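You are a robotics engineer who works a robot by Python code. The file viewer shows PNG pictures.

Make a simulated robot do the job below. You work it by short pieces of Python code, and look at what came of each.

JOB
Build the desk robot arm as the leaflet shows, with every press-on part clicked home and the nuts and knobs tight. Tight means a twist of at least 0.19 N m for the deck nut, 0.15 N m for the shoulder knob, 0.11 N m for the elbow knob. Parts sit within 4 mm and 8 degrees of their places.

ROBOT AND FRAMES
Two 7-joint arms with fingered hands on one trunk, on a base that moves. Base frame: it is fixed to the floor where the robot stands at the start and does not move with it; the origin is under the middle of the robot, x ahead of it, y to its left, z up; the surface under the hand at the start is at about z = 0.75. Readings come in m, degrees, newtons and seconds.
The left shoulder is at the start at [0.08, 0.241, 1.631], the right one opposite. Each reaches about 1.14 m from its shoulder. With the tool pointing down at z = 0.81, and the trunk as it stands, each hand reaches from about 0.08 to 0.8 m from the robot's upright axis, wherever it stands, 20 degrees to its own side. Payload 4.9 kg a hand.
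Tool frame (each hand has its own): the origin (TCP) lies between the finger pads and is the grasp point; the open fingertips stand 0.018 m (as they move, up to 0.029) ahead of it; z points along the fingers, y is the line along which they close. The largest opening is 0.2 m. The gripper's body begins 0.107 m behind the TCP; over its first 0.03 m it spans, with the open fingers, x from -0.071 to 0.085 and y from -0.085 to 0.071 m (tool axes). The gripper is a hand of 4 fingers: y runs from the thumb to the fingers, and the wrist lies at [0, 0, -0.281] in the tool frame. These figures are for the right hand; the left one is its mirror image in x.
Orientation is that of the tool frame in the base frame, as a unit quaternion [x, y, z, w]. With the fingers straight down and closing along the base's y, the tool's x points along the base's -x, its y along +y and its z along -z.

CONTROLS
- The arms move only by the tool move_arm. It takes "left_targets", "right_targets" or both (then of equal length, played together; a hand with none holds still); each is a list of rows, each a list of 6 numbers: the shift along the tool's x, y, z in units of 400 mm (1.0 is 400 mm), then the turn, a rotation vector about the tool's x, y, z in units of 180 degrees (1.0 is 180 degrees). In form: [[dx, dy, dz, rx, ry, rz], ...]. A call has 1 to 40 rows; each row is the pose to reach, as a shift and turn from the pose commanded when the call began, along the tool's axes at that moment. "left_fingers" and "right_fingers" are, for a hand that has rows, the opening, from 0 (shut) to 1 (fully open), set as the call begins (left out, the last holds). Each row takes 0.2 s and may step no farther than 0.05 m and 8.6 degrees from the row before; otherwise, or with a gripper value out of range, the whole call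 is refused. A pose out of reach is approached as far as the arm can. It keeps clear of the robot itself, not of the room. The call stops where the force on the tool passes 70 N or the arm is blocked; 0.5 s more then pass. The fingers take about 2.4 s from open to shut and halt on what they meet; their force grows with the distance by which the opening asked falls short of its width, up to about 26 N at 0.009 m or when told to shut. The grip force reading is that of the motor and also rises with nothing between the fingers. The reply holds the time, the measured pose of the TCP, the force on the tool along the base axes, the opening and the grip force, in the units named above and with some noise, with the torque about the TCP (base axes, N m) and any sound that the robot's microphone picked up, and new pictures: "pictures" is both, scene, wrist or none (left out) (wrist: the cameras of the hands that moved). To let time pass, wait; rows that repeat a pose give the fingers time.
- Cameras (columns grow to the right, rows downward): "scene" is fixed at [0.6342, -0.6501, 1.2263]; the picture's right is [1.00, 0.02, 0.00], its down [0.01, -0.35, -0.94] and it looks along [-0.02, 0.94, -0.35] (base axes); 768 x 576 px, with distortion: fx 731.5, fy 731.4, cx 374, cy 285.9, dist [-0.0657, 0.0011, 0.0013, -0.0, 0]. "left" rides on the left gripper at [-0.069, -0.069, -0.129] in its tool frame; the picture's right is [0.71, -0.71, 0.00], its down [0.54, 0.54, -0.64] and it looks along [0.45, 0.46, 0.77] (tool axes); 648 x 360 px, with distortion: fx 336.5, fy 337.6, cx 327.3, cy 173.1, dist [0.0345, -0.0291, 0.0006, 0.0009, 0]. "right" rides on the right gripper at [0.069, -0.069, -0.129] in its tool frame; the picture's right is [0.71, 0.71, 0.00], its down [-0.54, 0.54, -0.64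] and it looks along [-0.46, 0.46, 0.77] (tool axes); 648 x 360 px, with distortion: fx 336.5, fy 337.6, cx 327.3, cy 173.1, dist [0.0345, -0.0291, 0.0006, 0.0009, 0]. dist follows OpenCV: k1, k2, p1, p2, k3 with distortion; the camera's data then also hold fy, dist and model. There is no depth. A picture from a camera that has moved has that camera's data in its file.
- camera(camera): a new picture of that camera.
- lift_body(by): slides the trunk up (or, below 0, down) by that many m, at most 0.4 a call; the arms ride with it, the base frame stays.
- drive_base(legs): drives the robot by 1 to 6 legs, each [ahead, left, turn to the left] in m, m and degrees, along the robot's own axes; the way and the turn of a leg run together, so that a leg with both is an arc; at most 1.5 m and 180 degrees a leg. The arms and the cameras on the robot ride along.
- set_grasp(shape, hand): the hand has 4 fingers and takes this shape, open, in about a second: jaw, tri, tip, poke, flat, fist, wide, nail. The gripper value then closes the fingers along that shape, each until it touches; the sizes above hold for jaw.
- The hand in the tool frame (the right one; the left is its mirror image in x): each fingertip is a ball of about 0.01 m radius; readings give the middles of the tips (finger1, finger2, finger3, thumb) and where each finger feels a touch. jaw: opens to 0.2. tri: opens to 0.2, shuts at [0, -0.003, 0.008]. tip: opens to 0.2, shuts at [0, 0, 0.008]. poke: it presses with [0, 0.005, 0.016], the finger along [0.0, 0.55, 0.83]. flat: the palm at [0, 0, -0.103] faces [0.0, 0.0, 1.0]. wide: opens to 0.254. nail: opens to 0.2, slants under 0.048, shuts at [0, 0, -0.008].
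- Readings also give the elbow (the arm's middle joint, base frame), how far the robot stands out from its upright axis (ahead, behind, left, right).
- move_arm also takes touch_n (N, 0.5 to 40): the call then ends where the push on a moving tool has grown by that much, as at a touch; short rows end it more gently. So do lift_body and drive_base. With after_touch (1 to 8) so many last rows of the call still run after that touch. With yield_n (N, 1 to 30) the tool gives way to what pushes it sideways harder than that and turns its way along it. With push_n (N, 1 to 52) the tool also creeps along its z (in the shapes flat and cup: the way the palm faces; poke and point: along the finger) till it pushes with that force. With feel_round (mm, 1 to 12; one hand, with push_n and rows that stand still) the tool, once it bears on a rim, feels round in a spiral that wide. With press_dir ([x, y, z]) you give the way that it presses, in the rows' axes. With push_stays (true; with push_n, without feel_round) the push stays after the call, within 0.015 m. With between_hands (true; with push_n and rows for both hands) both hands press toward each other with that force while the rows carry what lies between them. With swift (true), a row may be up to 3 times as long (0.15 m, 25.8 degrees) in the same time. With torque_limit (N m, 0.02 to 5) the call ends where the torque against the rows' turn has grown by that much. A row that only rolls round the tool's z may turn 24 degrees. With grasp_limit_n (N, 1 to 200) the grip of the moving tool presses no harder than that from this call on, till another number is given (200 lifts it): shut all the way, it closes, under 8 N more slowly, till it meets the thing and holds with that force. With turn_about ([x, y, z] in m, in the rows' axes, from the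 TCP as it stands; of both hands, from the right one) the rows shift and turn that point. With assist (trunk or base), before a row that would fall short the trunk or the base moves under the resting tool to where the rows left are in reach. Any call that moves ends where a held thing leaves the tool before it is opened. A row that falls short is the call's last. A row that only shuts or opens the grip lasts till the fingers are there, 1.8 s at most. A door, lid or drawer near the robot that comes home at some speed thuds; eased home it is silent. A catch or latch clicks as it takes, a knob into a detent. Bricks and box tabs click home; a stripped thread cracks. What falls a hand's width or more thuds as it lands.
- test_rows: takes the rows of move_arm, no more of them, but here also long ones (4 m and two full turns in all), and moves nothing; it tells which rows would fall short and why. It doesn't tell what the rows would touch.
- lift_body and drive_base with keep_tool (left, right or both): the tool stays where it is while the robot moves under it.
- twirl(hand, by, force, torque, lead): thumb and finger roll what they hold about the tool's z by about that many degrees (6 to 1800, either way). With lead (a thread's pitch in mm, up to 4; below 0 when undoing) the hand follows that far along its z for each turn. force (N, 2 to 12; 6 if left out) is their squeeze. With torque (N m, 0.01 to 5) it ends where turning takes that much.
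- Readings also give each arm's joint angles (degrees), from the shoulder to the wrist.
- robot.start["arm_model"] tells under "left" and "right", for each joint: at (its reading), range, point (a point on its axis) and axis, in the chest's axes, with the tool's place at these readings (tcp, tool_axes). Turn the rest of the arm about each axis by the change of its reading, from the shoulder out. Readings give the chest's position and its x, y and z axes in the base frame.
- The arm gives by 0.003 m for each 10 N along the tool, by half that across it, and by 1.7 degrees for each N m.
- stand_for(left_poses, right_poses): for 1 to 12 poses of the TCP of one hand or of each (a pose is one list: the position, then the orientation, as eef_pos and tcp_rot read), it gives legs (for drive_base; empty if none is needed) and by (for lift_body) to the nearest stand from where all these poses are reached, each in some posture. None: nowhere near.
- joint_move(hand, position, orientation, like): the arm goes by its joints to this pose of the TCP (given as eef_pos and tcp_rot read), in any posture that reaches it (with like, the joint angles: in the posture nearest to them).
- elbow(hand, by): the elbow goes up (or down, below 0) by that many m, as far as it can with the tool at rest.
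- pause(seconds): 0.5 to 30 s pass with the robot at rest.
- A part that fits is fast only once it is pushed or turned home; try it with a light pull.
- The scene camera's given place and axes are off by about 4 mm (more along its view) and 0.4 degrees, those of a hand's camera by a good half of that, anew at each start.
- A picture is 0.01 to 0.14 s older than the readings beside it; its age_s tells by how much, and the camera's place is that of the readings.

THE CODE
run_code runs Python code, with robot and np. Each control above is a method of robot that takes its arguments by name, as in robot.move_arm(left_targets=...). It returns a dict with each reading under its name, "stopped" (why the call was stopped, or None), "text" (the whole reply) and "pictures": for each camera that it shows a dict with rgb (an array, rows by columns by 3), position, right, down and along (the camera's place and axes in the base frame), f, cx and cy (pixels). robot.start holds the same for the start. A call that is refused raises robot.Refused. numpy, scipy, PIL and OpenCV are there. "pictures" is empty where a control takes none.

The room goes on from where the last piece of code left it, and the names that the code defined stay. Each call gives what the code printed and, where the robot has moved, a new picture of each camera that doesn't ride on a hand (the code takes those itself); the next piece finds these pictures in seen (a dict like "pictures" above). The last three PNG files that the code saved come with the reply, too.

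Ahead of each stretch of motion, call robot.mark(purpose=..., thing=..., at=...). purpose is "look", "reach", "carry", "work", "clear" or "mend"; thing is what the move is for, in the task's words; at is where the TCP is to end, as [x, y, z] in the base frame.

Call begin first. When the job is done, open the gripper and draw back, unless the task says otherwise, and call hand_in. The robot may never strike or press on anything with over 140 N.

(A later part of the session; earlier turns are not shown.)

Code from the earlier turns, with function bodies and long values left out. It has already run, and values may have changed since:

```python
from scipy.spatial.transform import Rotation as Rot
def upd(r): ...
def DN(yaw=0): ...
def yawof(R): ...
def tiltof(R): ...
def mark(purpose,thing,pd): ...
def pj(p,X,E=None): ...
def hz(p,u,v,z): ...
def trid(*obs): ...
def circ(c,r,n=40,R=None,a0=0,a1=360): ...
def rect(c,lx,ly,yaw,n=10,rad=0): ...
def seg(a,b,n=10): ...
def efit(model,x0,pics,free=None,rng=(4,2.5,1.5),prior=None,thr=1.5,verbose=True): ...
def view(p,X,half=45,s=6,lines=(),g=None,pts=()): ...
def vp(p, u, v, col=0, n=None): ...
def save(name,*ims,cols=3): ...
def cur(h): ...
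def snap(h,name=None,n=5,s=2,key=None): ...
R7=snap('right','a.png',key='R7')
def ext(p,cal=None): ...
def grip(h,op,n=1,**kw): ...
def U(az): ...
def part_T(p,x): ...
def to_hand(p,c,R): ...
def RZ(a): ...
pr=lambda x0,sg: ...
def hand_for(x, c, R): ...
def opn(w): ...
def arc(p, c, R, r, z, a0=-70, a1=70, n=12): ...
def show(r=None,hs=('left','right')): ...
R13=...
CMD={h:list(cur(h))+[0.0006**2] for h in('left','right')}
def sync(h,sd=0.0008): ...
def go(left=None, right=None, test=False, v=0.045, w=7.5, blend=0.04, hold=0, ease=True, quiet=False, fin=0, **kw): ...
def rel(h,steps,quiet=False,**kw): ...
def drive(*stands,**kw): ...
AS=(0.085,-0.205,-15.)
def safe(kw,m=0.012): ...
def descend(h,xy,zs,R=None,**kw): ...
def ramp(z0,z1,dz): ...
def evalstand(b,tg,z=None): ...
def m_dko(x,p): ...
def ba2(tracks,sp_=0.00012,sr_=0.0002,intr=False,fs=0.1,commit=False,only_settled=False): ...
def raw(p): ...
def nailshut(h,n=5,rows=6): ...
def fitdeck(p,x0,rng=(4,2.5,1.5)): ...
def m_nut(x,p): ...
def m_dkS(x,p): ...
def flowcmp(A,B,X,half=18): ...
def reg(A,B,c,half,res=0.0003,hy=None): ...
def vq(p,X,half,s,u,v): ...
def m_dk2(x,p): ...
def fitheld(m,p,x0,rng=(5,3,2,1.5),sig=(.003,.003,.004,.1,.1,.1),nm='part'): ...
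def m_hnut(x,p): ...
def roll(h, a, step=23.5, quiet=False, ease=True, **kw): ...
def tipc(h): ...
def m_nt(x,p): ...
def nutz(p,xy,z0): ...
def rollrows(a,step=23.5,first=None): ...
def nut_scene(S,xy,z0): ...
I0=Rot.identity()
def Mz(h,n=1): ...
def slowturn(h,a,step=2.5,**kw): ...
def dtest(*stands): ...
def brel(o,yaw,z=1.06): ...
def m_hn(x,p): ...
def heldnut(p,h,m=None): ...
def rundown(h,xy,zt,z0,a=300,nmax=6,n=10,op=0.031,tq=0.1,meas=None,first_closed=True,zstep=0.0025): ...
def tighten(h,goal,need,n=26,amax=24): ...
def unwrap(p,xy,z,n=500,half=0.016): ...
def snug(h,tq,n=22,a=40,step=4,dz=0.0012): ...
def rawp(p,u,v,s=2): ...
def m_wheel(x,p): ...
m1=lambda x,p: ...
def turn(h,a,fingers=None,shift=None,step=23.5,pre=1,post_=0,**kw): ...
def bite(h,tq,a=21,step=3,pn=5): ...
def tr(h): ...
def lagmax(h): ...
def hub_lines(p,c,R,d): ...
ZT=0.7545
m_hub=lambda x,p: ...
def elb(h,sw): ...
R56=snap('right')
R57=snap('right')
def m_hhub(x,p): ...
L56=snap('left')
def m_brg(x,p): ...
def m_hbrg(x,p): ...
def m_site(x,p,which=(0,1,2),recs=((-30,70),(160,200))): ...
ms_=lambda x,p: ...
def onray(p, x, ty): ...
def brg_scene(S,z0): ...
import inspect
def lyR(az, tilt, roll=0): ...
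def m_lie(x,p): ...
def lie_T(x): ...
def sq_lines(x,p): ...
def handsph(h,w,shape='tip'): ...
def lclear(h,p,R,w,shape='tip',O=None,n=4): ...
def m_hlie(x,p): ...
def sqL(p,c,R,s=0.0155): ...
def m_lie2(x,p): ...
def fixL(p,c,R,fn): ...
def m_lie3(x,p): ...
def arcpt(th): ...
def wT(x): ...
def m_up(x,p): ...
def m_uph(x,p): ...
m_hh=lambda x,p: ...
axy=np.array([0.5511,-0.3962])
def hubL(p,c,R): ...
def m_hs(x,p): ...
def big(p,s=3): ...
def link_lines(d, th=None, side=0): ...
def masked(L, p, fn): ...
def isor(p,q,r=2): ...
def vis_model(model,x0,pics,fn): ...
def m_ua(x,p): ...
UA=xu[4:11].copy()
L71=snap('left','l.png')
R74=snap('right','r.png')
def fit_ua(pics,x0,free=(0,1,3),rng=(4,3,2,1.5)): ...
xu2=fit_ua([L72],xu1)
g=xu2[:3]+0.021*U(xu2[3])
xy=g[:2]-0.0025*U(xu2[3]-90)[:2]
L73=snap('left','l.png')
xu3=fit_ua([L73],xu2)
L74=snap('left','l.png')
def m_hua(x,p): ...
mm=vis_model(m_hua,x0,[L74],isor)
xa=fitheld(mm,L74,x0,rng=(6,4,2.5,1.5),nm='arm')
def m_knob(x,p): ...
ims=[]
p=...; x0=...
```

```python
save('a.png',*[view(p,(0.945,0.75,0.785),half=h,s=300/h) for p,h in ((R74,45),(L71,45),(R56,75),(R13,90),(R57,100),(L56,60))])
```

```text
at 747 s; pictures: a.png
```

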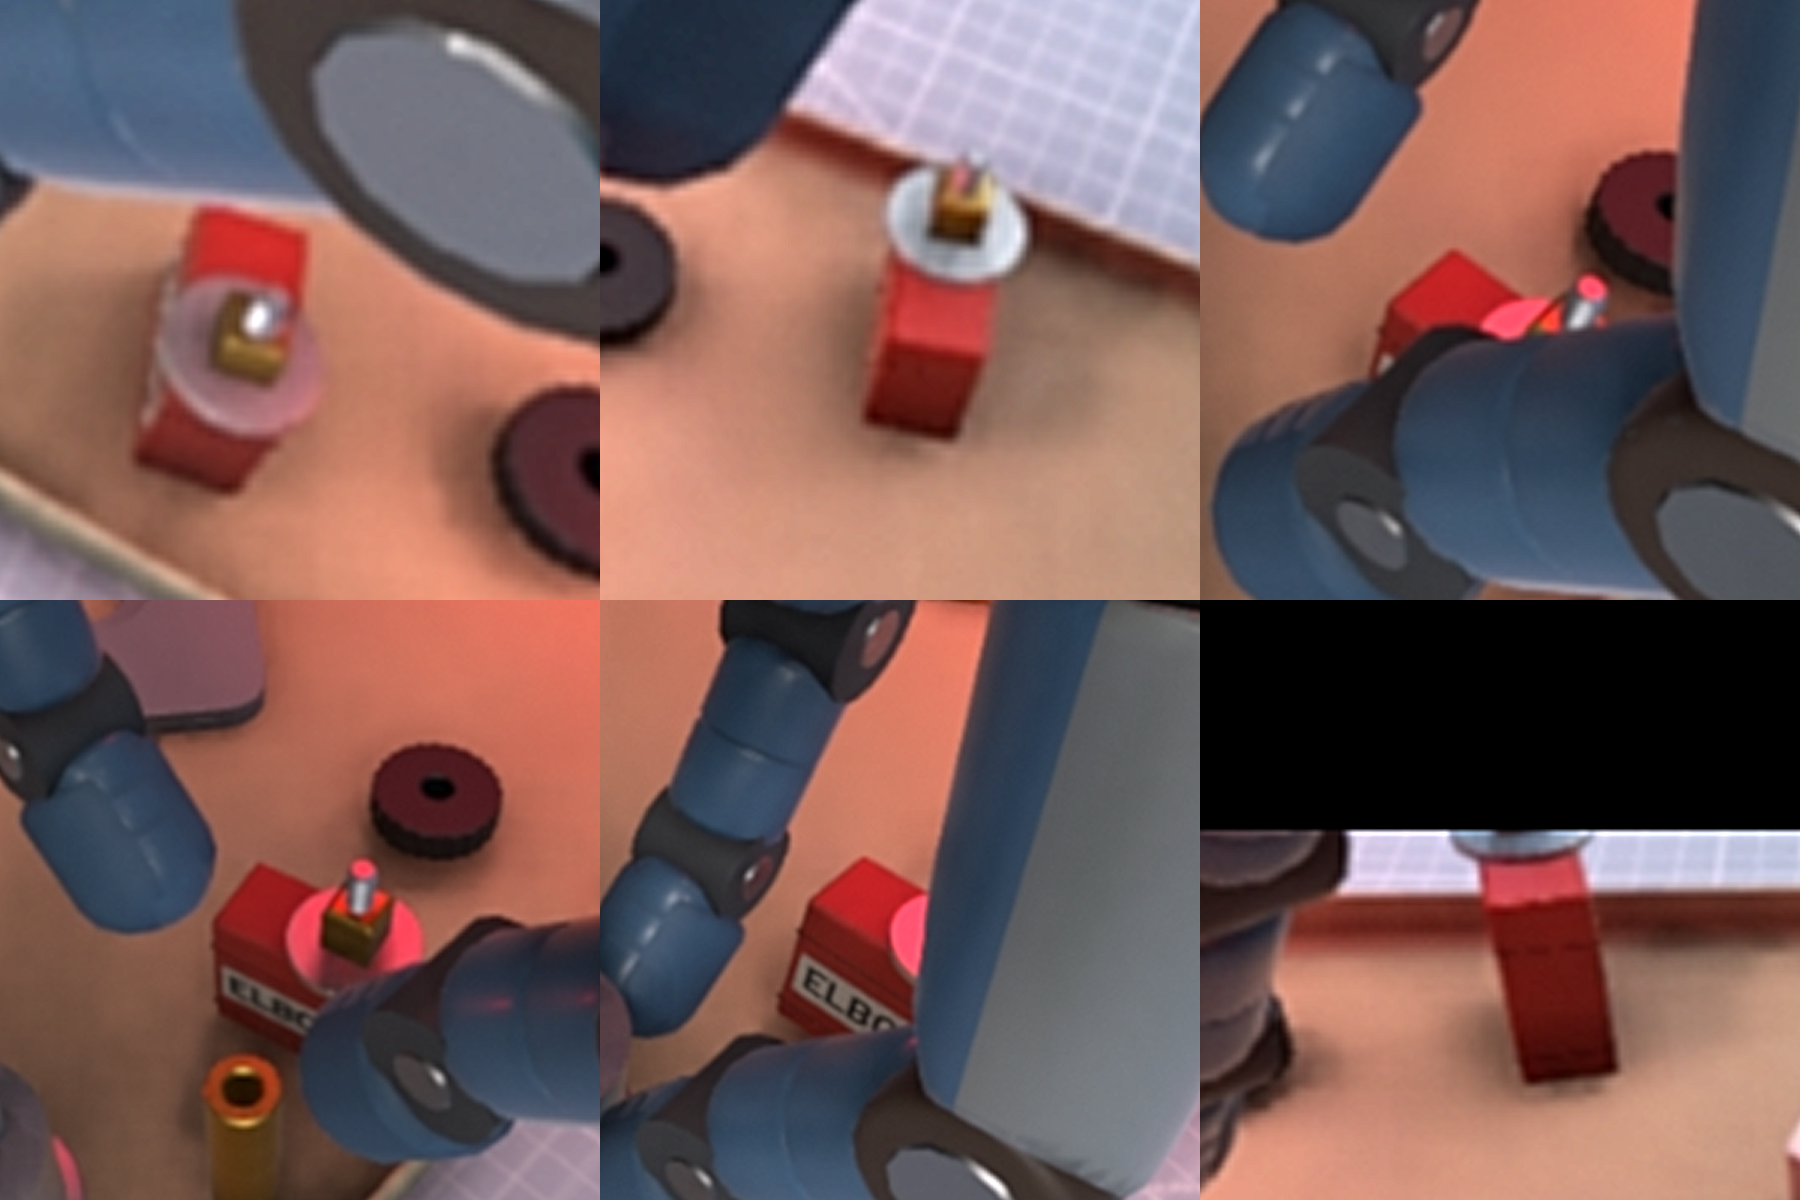

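```python
for p,h in ((R74,45),(L71,45)): view(p,(0.945,0.75,0.785),half=h,s=300/h)
def T2(a,b): X,e=trid((R74,*vp(R74,*a)),(L71,*vp(L71,b[0]-600,b[1])));return X.round(4),e.round(4)
print(T2((197,208),(992,353)),T2((308,232),(880,342)),T2((242,358),(958,224)))
print([hz(R74,*vp(R74,*a),ZT).round(4) for a in((135,462),(240,492))],[hz(L71,*vp(L71,a[0]-600,a[1]),ZT).round(4) for a in((865,423),(958,438))])
def box_lines(p,c,R,x0,x1,y0,y1,z0,z1,n=5,m=0.0015,top_=True,bottom=True):
    o=R.inv().apply(ext(p)[1]-c);L=[];C=[(x0,y0),(x1,y0),(x1,y1),(x0,y1)];vis=[o[1]<y0,o[0]>x1,o[1]>y1,o[0]<x0]
    def sg(a,b):
        a,b=np.array(a),np.array(b);d=(b-a)/np.linalg.norm(b-a)*m;return seg(a+d,b-d,n)
    for i in range(4):
        a,b=C[i],C[(i+1)%4]
        if top_: L.append(sg((*a,z1),(*b,z1)))
        if vis[i] and bottom: L.append(sg((*a,z0),(*b,z0)))
        if vis[i] or vis[i-1]: L.append(sg((*a,z0),(*a,z1)))
    return L
def rs_lines(p,c,R,d,cv=None,Rv=None):
    # origin: bottom, under the shaft; x toward the shaft end
    a,b,w,H,rd,zd,s,zs,zt=d;cv=c if cv is None else cv;Rv=R if Rv is None else Rv
    L=box_lines(p,cv,Rv,-a,b,-w/2,w/2,0,H)+[circ((0,0,zd),rd,24)]+box_lines(p,cv,Rv,-s/2,s/2,-s/2,s/2,zd,zs,n=3,m=0.001)+[circ((0,0,zt),0.0025,8)]
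    return [c+R.apply(l) for l in L]
x0=np.array([0.944,0.740,ZT,-80,0.030,0.010,0.0195,0.036,0.015,0.039,0.010,0.050,0.061]);xv=x0.copy()
m_rs=lambda x,p:rs_lines(p,x[:3],RZ(x[3]),x[4:],xv[:3],RZ(xv[3]))
save('a.png',*[view(p,(0.945,0.75,0.785),half=h,s=300/h,lines=m_rs(x0,p)) for p,h in ((R74,45),(L71,45),(R13,90))])
```

```text
(array([0.9235, 0.7548, 0.7882]), array([0.0011, 0.0011])) (array([0.9431, 0.7625, 0.7871]), array([0.0017, 0.0017])) (array([0.9402, 0.7309, 0.7902]), array([0.0005, 0.0005]))
[array([0.9329, 0.7193, 0.7545]), array([0.9514, 0.725 , 0.7545])] [array([0.943 , 0.7613, 0.7545]), array([0.9248, 0.7553, 0.7545])]
at 747 s; pictures: a.png
```

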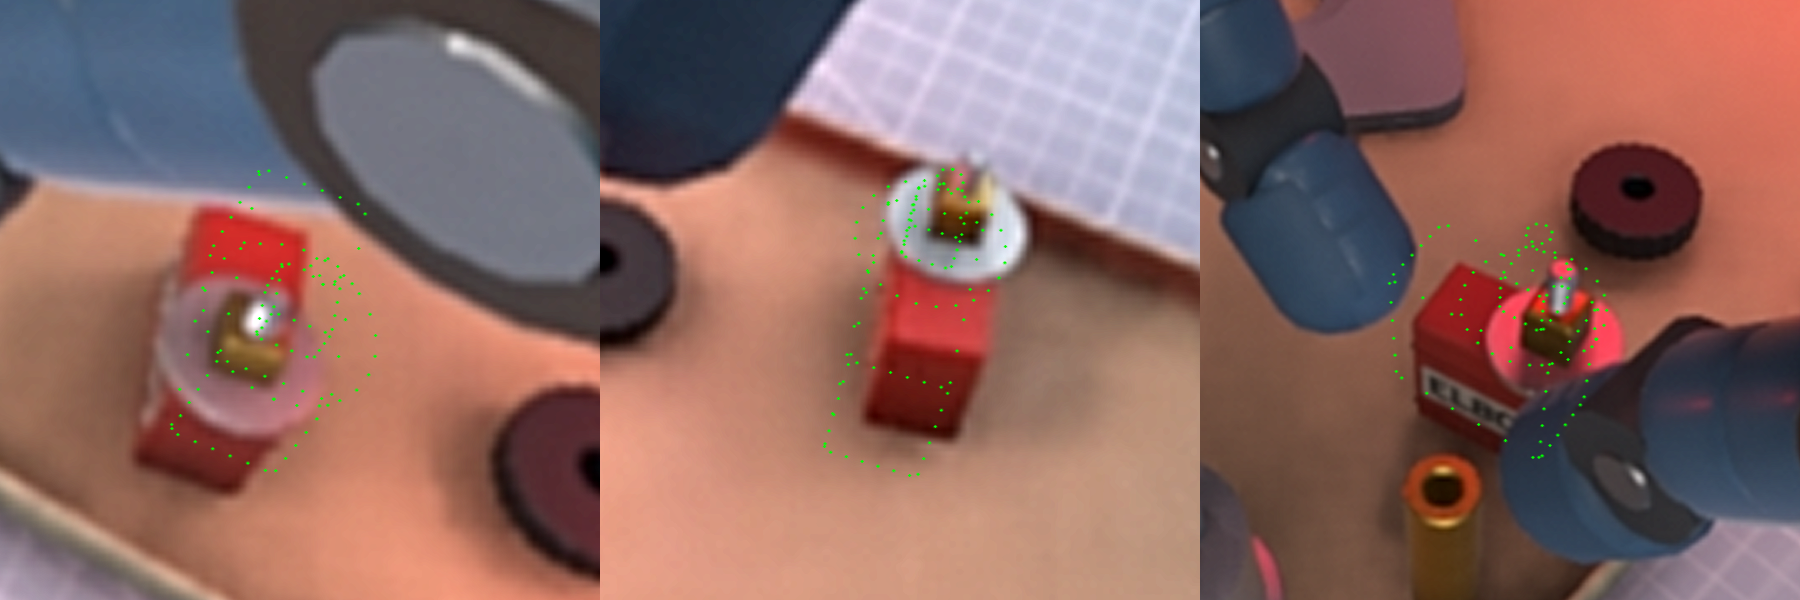

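```python
kxy=np.array([1.0055,0.7605])
mark('reach','shoulder knob',[*kxy,0.7745])
upd(robot.set_grasp(shape='jaw',hand='right'));sync('right')
pl=CMD['left'][0];wl=[(pl+[-0.02,0.015,0.07],DN(-110)),(np.array([0.955,1.04,1.07]),DN(-200))]
wr=[(np.array([0.93,0.68,1.0]),DN(68)),(np.r_[kxy,0.86],DN(61)),(np.r_[kxy,0.805],DN(61))]
safe(dict(left=wl,right=wr))
r=go(left=wl,right=wr,v=0.03,fin=1,right_fingers=opn(0.046));tr('right')
R75=snap('right','r.png')
x0=np.array([*kxy,0.7635,0.0168,0.004,ZT]);xk=efit(m_knob,x0,[R75],free=[0,1,2,3,4],rng=(8,5,3,2,1.5),prior=pr(x0,(.01,.01,.002,.002,.001,1)))
save('a.png',view(R75,xk[:3],half=60,s=7,lines=m_knob(xk,R75)))
```

```text
check left ('bar2', 0.037) monitor 0.085 ikerr 0.00 q [ 61  86 -98 109  83 -83 -52]
 check right ('ferns', 0.061) monitor 0.103 ikerr 0.00 q [   3   68 -106   54   80  -65 -105]
16 every row is in reach
L t752.7 [0.955  1.0409 1.0696] yaw -199.8 tilt 0.3 F [-0.   0.3 -0.7] M [ 0.05  0.01 -0.03] op 0.0358 g 25.9 touch - (-0.1,21.1,7.5) - (-0.5,-18.7,7.0) sw 101 q7 -50
R t752.7 [1.0072 0.7622 0.806 ] yaw 60.8 tilt 0.2 F [ 0.  -0.3  0.6] M [0.04 0.02 0.01] op 0.0456 g 0.1  sw 90 q7 -104
   err [[-0.0, 0.9, -0.4], [1.7, 1.7, 1.0]]
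      r [33.7 32.1 32.2 33.3] ang [ 1.  1.  0. -1.] z [7.9 8.1 7.2 8. ]
fit [1.0053 0.7624 0.7633 0.0171 0.0046 0.7545] n 45/50 med 0.19 px
at 753 s; pictures: scene, r.png, a.png
```

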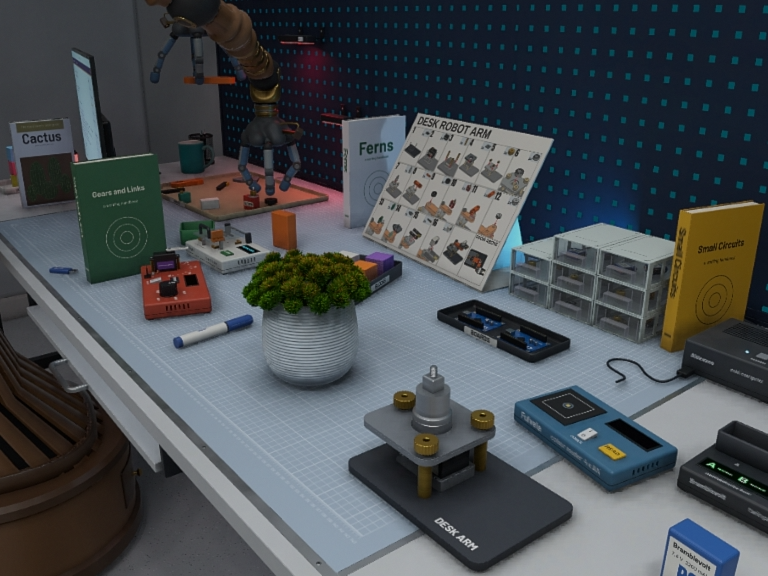

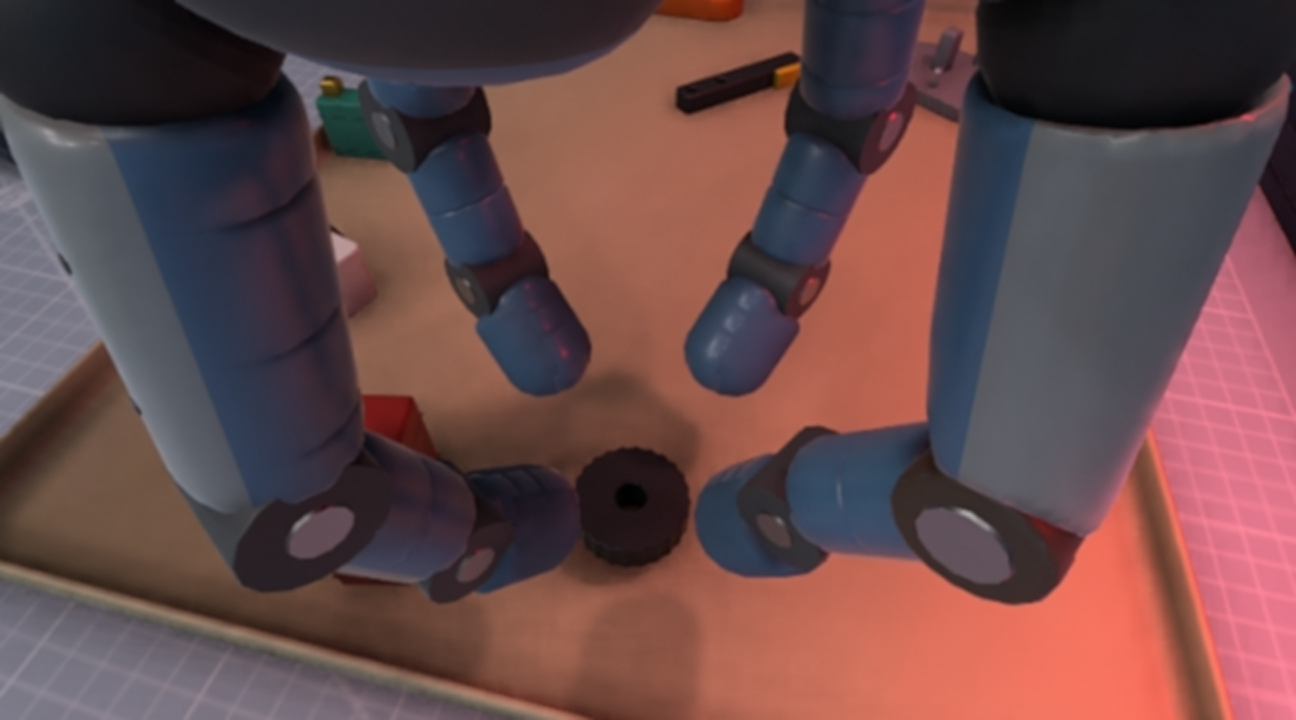

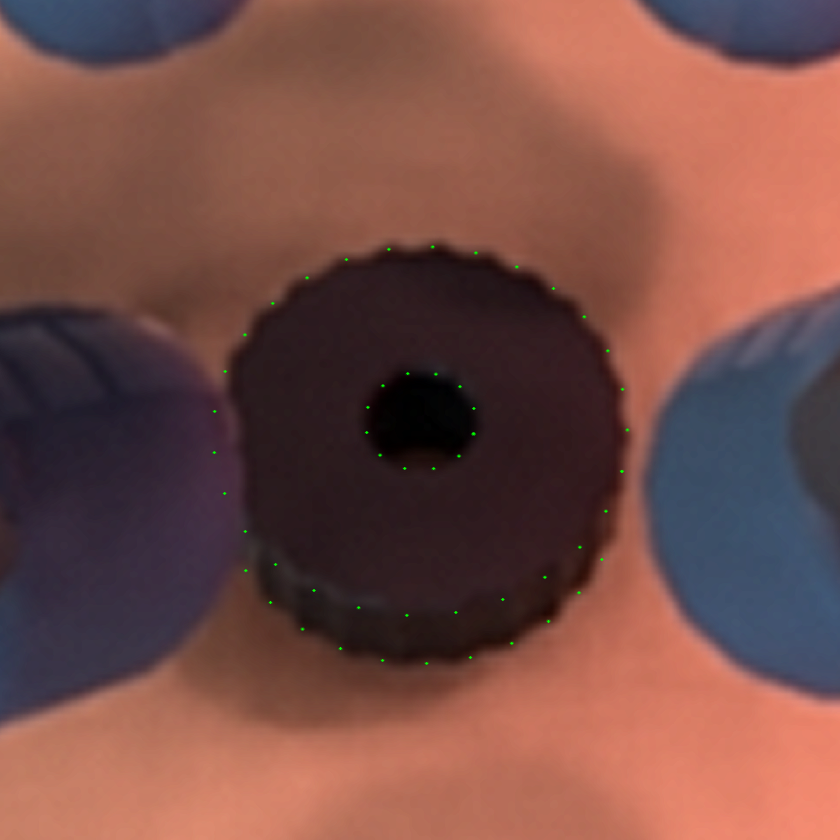

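```python
p=CMD['right'][0];off=tipc('right')-cur('right')[0][:2];xy=xk[:2]-off;print(off)
r=descend('right',xy,[0.798,0.79,0.784,0.780,0.778,0.776,0.7745,0.773],touch_n=3)
r=grip('right',0.0,n=2,grasp_limit_n=10);tr('right')
mark('carry','shoulder knob',(0.551,-0.396,0.89))
r=rel('right',[(0,0,0.002),(0,0,0.006),(0,0,0.012),(0,0,0.02),(0,0,0.024)]);tr('right');show(None,('left',))
R76=snap('right','r.png')
def m_hk(x,p,r=0.017,rh=0.0045,th=0.009):
    c,R=part_T(p,x);return [arc(p,c,R,r,0,a-15,a+15,5) for a in(0,90,180,270)]+[c+R.apply(circ((0,0,0),rh,14)),arc(p,c,R,r,-th,-14,14,5)]
x0=to_hand(R76,np.r_[cur('right')[0][:2],cur('right')[0][2]-0.0105],I0);xkh=fitheld(m_hk,R76,x0,sig=(.002,.002,.002,.05,.05,.001),nm='knob')
save('a.png',view(R76,part_T(R76,xkh)[0],half=70,s=6,lines=m_hk(xkh,R76)))
```

```text
[ 0.0002 -0.0009]
R t755.0 [1.0059 0.7627 0.7722] yaw 60.8 tilt 0.2 F [-0.7 -0.1  0.3] M [-0.02  0.01 -0.05] op 0.0456 g 0.1  sw 90 q7 -107
R t756.3 [1.0065 0.7632 0.7721] yaw 60.8 tilt 0.2 F [-0.1 -0.2  0.8] M [-0.01  0.01 -0.02] op 0.0293 g 10.1 touch (17.2,0.7,7.8) (-0.2,17.3,7.1) (-16.4,0.6,8.5) (0.0,-15.1,8.0) sw 90 q7 -107
      r [23.5 23.8 24.4 23.3] ang [-1. -1.  1.  0.] z [8.4 7.2 7.3 7.9]
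R t757.7 [1.0047 0.7629 0.7956] yaw 60.8 tilt 0.2 F [-0.3 -0.9  0.3] M [-0.   -0.04 -0.01] op 0.0293 g 9.6 touch (16.1,0.3,8.7) (1.5,16.5,6.5) (-16.1,0.7,8.4) (0.5,-16.1,7.1) sw 89 q7 -105
      r [23.5 23.8 24.4 23.3] ang [-1. -1.  1.  0.] z [8.4 7.2 7.3 7.9]
L t757.7 [0.9551 1.0395 1.0702] yaw -199.9 tilt 0.2 F [-0.2 -0.7 -0.7] M [0.02 0.01 0.02] op 0.0358 g 26.1  sw 100 q7 -50
knob [1.0059 0.7615 0.7877] axis [0.8 0.5] yaw 0.0 in hand [ 0.7 -1.7  7.9]
at 758 s; pictures: scene, r.png, a.png
```

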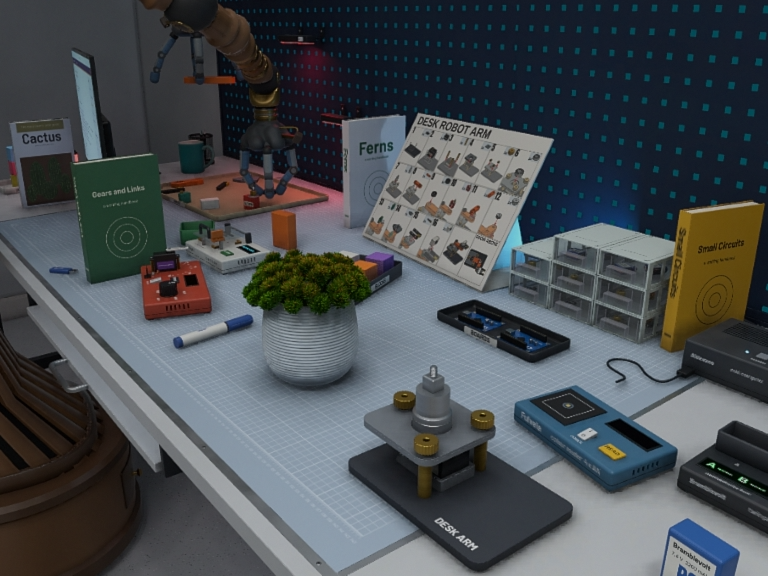

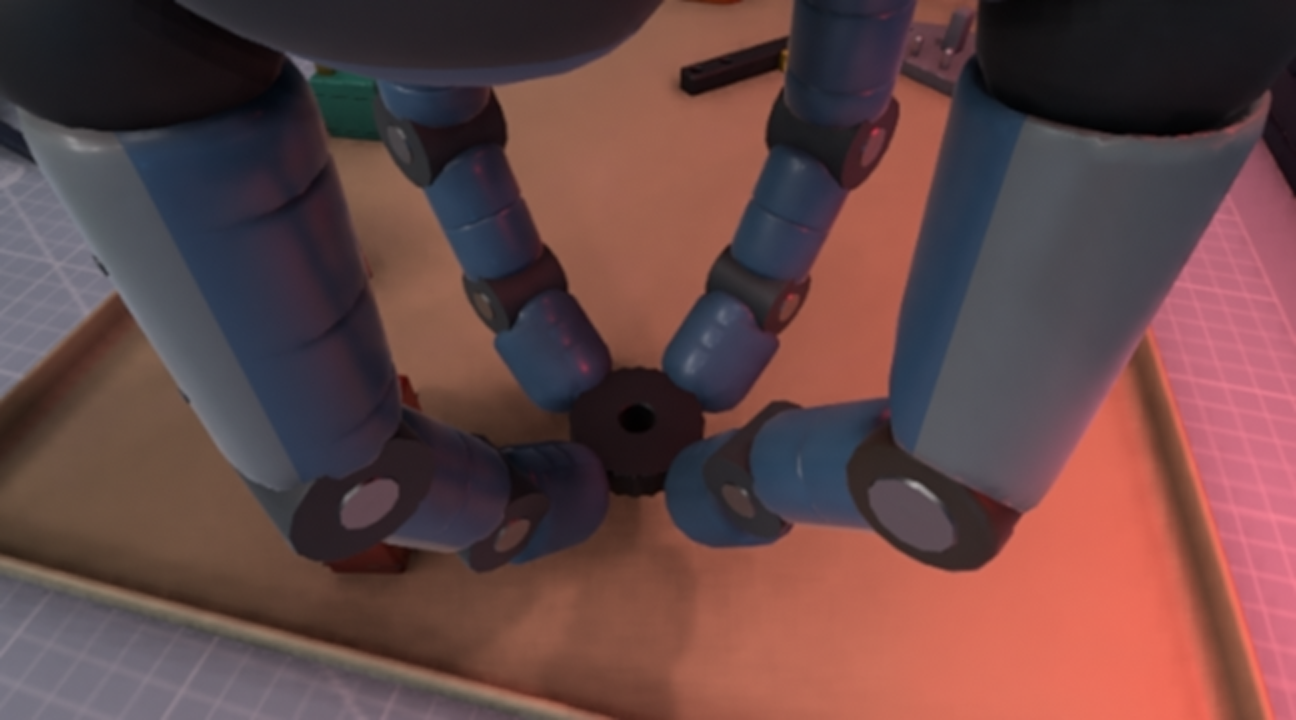

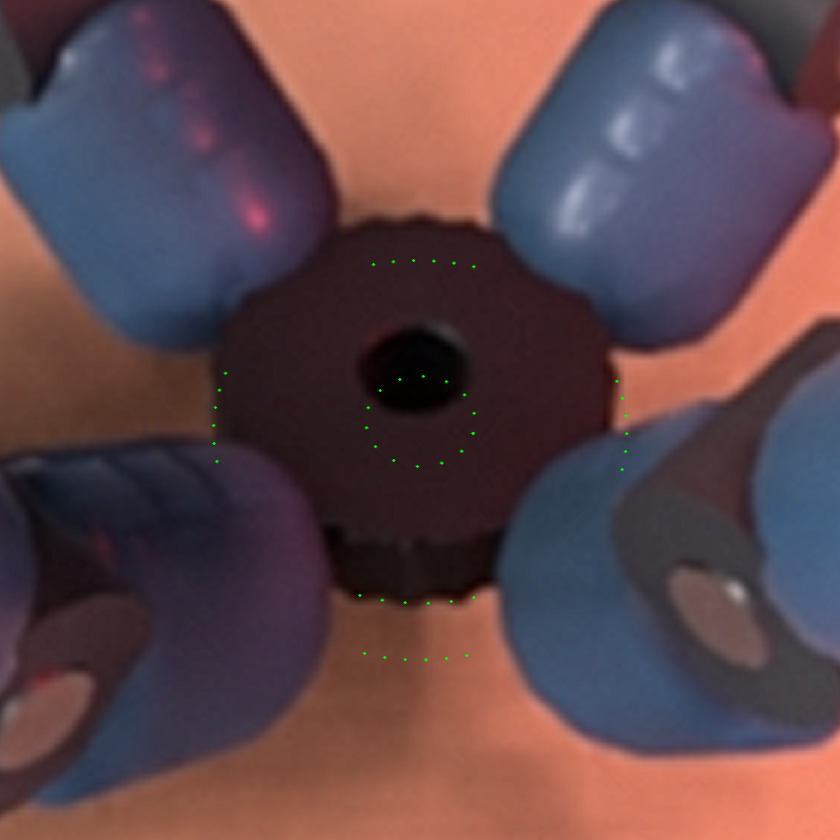

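```python
x0=xkh.copy();x0[:3]=[0,0,0.005];xkh=fitheld(m_hk,R76,x0,sig=(.002,.002,.003,.05,.05,.001),nm='knob')
save('a.png',view(R76,part_T(R76,xkh)[0],half=70,s=6,lines=m_hk(xkh,R76)))
pr_=CMD['right'][0];tp=brel((0.66,-0.20),61,1.09);print(tp[0])
wr=[(pr_+[0,0,0.07],DN(61)),tp]
safe(dict(right=wr))
r=go(right=wr,v=0.035)
for A in [AS,(0.085,-0.25,-15),(0.10,-0.25,-20)]:
    print(A,dtest(A),evalstand(A,[('left',(0.551,-0.417,0.876),90),('right',(0.551,-0.396,0.89),60),('left',(0.551,-0.49,0.93),-200),('right',(0.551,-0.49,0.93),60)]))
```

```text
knob [1.0039 0.7663 0.7875] axis [1.4 0.8] yaw -0.0 in hand [-2.6  2.3  8.1]
[0.8838 0.5078 1.09  ]
 check right ('ferns', 0.062) monitor 0.114 ikerr 0.00 q [  47   84  -95  107   83  -87 -101]
12 every row is in reach
R t761.1 [0.8839 0.5071 1.0899] yaw 61.2 tilt 0.1 F [-0.3  0.5 -0.4] M [0.01 0.02 0.03] op 0.0298 g 10.5 touch (15.8,-0.3,8.0) (0.1,16.5,8.3) (-17.0,0.6,8.8) (0.0,-16.2,7.7) sw 94 q7 -101
   err [[0.1, -0.7, -0.1]]
(0.085, -0.205, -15.0) ('ferns', 0.062, 0.179, 'left', np.float64(0.42)) [('l', 'e0.0 q4 101 q7 -68', ('plant', 0.124, 0.602)), ('r', 'e0.0 q4 115 q7 -77', ('plant', 0.17, 0.929)), ('l', 'e0.0 q4 95 q7 0', ('plant', 0.248, 0.634)), ('r', 'e0.0 q4 119 q7 -88', ('plant', 0.269, 1.023))]
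(0.085, -0.25, -15) ('ferns', 0.062, 0.182, 'left', np.float64(0.42)) [('l', 'e0.0 q4 107 q7 -67', ('plant', 0.124, 0.612)), ('r', 'e0.0 q4 114 q7 -72', ('plant', 0.17, 0.929)), ('l', 'e0.0 q4 102 q7 1', ('plant', 0.248, 0.663)), ('r', 'e0.0 q4 119 q7 -82', ('plant', 0.269, 1.023))]
(0.1, -0.25, -20) ('ferns', 0.056, 0.196, 'left', np.float64(0.38)) [('l', 'e0.0 q4 111 q7 -62', ('plant', 0.124, 0.624)), ('r', 'e0.0 q4 113 q7 -73', ('plant', 0.17, 0.929)), ('l', 'e0.0 q4 107 q7 6', ('plant', 0.248, 0.671)), ('r', 'e0.0 q4 118 q7 -83', ('plant', 0.269, 1.023))]
at 761 s; pictures: scene, a.png
```

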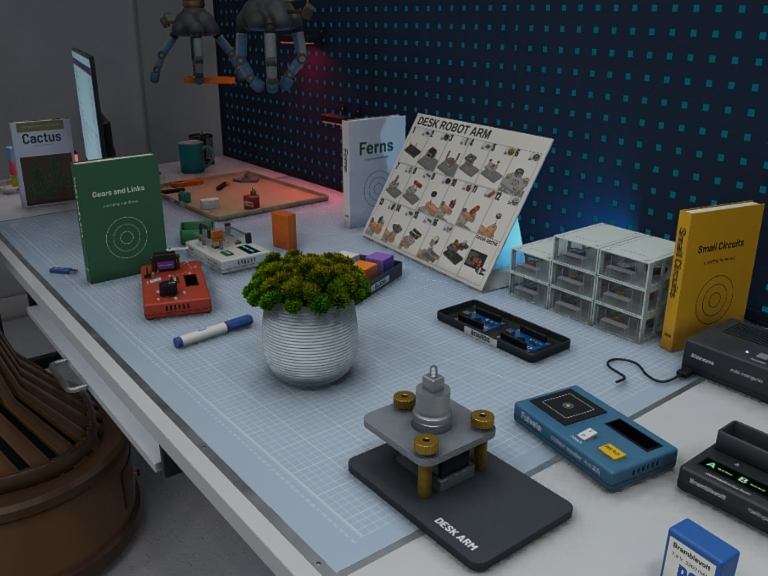

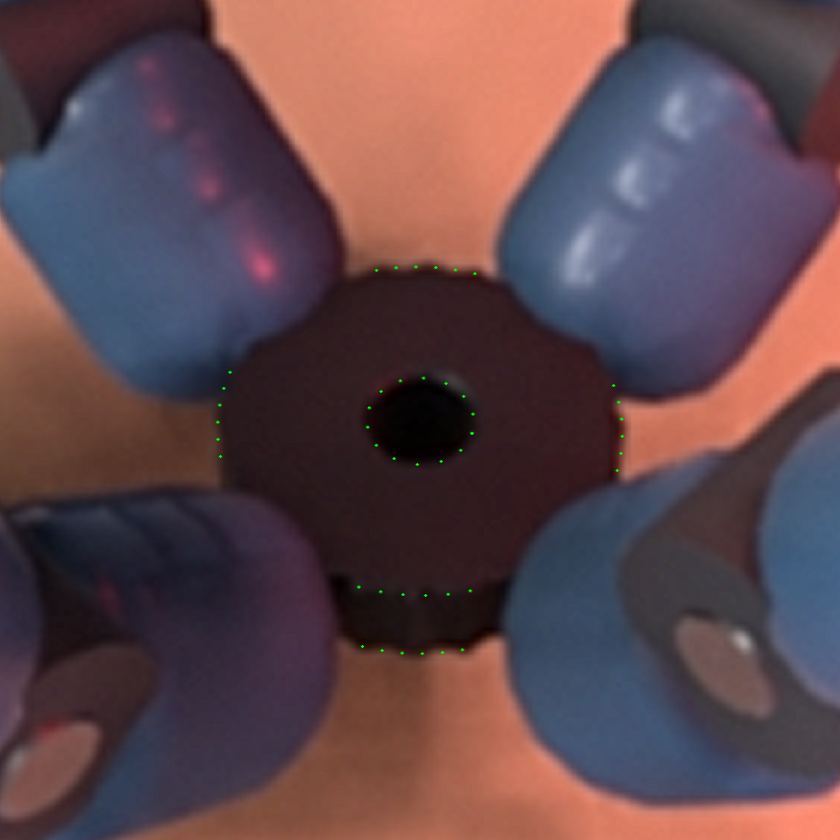

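```python
xkh=onray(R76,xkh,0.0002);print(xkh[:3])
A1=(0.085,-0.23,-15)
mark('carry','upper arm',(0.551,-0.417,0.876))
r=drive(A1)
L75=snap('left','l.png');xa=fitheld(vis_model(m_hua,xa,[L75],isor),L75,xa,rng=(4,2.5,1.5),nm='arm')
Pa,Ra=hand_for(xa,[*axy,0.905],RZ(-90+1.0));print(Pa,yawof(Ra),tiltof(Ra))
```

```text
[-0.0005  0.0002  0.0041]
drive clearance ('ferns', 0.063, 0.181)
L t766.6 [ 0.785  -0.081   1.0709] yaw -204.9 tilt 0.2 F [ 0.   0.  -0.6] M [ 0.01  0.   -0.01] op 0.0354 g 26.5 touch - (-0.8,20.9,7.3) - (0.1,-19.3,7.0) sw 101 q7 -50
R t766.6 [ 0.6676 -0.605   1.089 ] yaw 56.1 tilt 0.1 F [ 0.2  0.6 -0.3] M [ 0.02 -0.02  0.02] op 0.0291 g 10.5 touch (16.0,-1.6,7.8) (0.0,15.5,7.7) (-16.8,-0.4,8.4) (0.3,-16.0,8.2) sw 94 q7 -101
base [  0.087  -0.238 -14.945] z 1.4421
arm [ 0.7655 -0.0712  1.0705] axis [4.4 0.4] yaw -25.9 in hand [-21.8  -0.7   0.5]
[ 0.5511 -0.418   0.9068] -268.0684858426224 4.381729621807281
at 767 s; pictures: scene, l.png
```

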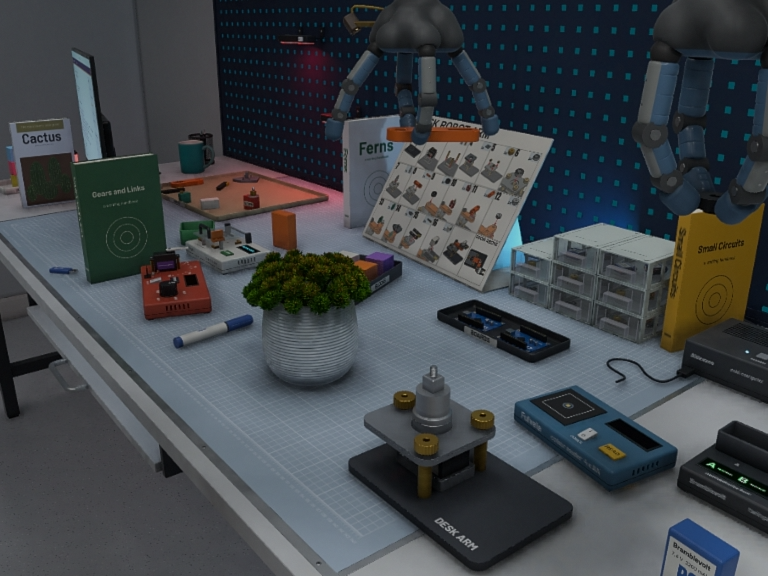

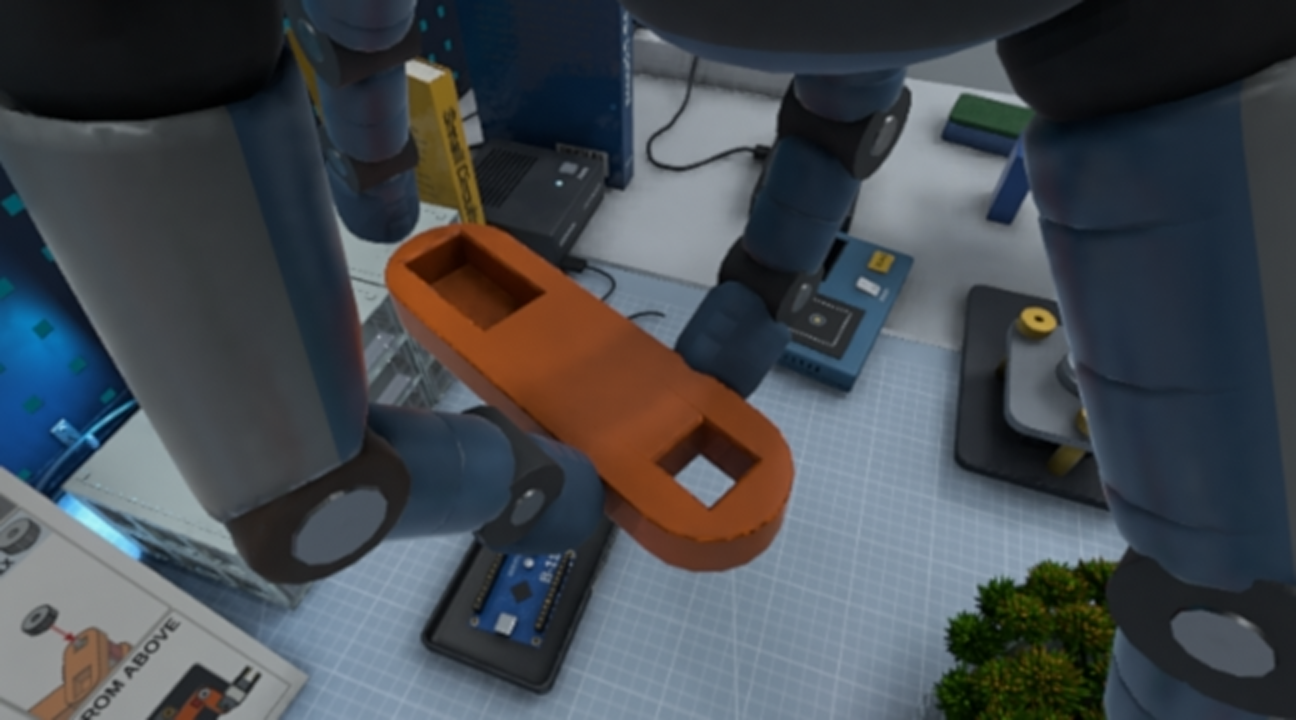

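```python
def fixed_vis(model,x0,p0,fn):
    m=vis_model(model,x0,[p0],fn);K=inspect.getclosurevars(m).nonlocals['keep'][id(p0)]
    return lambda x,p:(lambda L:[L[i][run] for i,run in K])(model(x,p))
xa0=to_hand(L73,xu3[:3],RZ(xu3[3]))
m_hua2=fixed_vis(m_hua,xa0,L74,isor)
xa74=fitheld(m_hua2,L74,xa0,rng=(5,3,2,1.5),nm='arm');xa=fitheld(m_hua2,L75,xa74,rng=(4,2.5,1.5),nm='arm');print(np.degrees((Rot.from_rotvec(xa74[3:]).inv()*Rot.from_rotvec(xa[3:])).as_rotvec()))
S2=snap('scene');c,R=part_T(L75,xa)
save('a.png',view(L75,cur('left')[0],half=130,s=3.5,lines=m_hua2(xa,L75)),view(S2,c+R.apply([0.05,0,0]),half=60,s=7.5,lines=m_hua(xa,L75)))
```

```text
arm [1.0966 0.8784 0.7943] axis [1.3 1.1] yaw 82.9 in hand [-21.    0.2   4. ]
arm [ 0.7663 -0.073   1.0664] axis [ 1.9 -0.4] yaw -25.2 in hand [-20.3   0.7   4.6]
[-2.1083  0.2138  0.6708]
at 767 s; pictures: a.png
```

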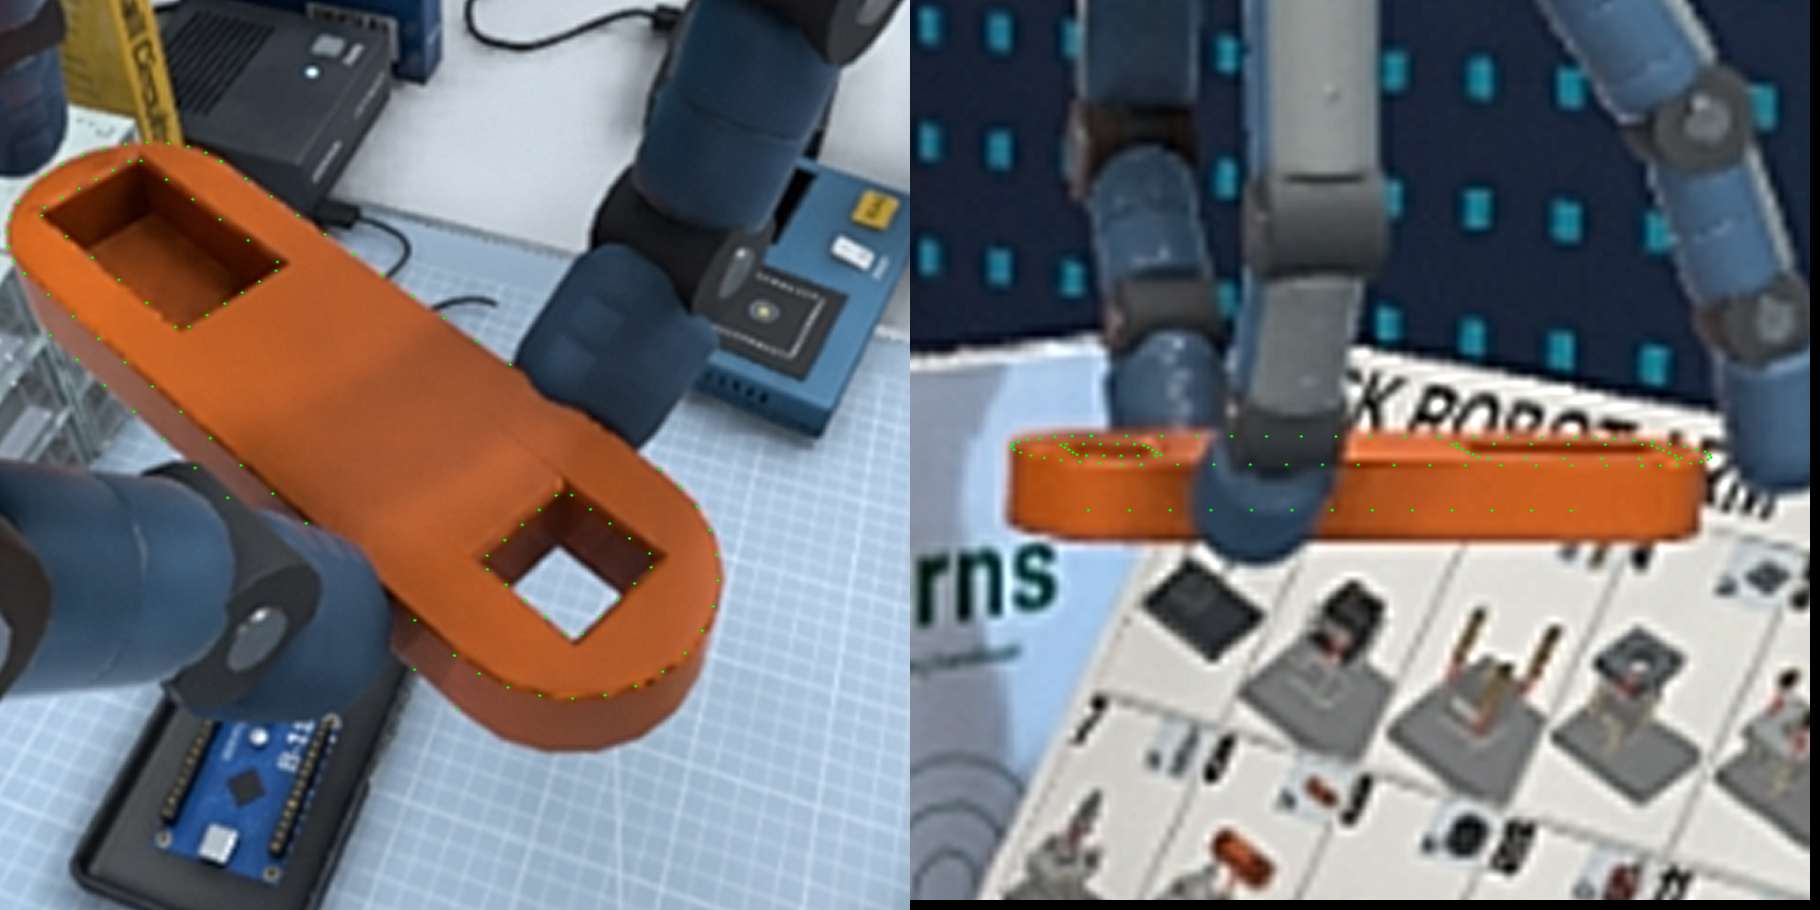

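```python
Rm=Rot.concatenate([Rot.from_rotvec(v[3:]) for v in(xa0,xa0,xa74,xa)]).mean();xam=np.r_[-0.0206,0.0004,0.0042,Rm.as_rotvec()]
Pa,Ra=hand_for(xam,[*axy,0.902],RZ(-90+1.0));print(Pa,yawof(Ra),tiltof(Ra))
wl=[(np.array([0.66,-0.30,1.03]),DN(-245)),(Pa+[0,0,0.045],Ra),(Pa,Ra)]
wr=[(np.array([0.68,-0.70,1.06]),DN(105))]
safe(dict(left=wl,right=wr))
r=go(left=wl,right=wr,v=0.035,fin=1,hold=1)
L76=snap('left','l.png',n=8);S2=snap('scene',n=8)
xa=fitheld(m_hua2,L76,xam,rng=(4,2.5,1.5),sig=(.002,.002,.0005,.01,.01,.03),nm='arm');c,R=part_T(L76,xa)
hubw=lambda p,c,R:[c+R.apply(l) for l in rect((0,0,0.064),.0155,.0155,0,4,0.001)]+[c+R.apply(circ((0,0,0.076),0.003,10))]
save('a.png',view(L76,c,half=80,s=6,lines=m_hua2(xa,L76)+hubw(L76,np.r_[axy,0.8069],RZ(1))),view(S2,c+[0,-0.02,-0.015],half=80,s=6,lines=m_hua(xa,L76)))
```

```text
[ 0.5521 -0.4167  0.9065] -268.44185352932004 1.0427519228218534
 check left ('plant', 0.08) monitor 0.395 ikerr 0.00 q [  17   81 -117  109   72  -67  -65]
 check right ('yellow', 0.395) monitor 1.119 ikerr 0.00 q [  52   87  -99   99   85  -81 -162]
13 every row is in reach
L t771.4 [ 0.5534 -0.4149  0.9056] yaw -268.2 tilt 1.2 F [ 0.5  0.1 -0.7] M [-0.02  0.    0.03] op 0.0354 g 25.8 touch - (-2.2,20.7,7.7) - (-0.7,-19.0,7.2) sw 96 q7 -66
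R t771.4 [ 0.682  -0.7004  1.06  ] yaw -254.8 tilt 0.3 F [-0.9 -0.5 -0.7] M [ 0.01  0.02 -0.01] op 0.0292 g 10.0 touch (15.9,0.2,7.9) (0.0,16.9,7.5) (-17.3,0.3,8.7) (0.3,-15.5,7.5) sw 96 q7 -162
   err [[1.3, 1.8, -0.9], [2.0, -0.4, -0.0]]
arm [ 0.5535 -0.393   0.9039] axis [-4.5  0.1] yaw -90.2 in hand [-22.   -0.8   1.3]
at 771 s; pictures: scene, l.png, a.png
```

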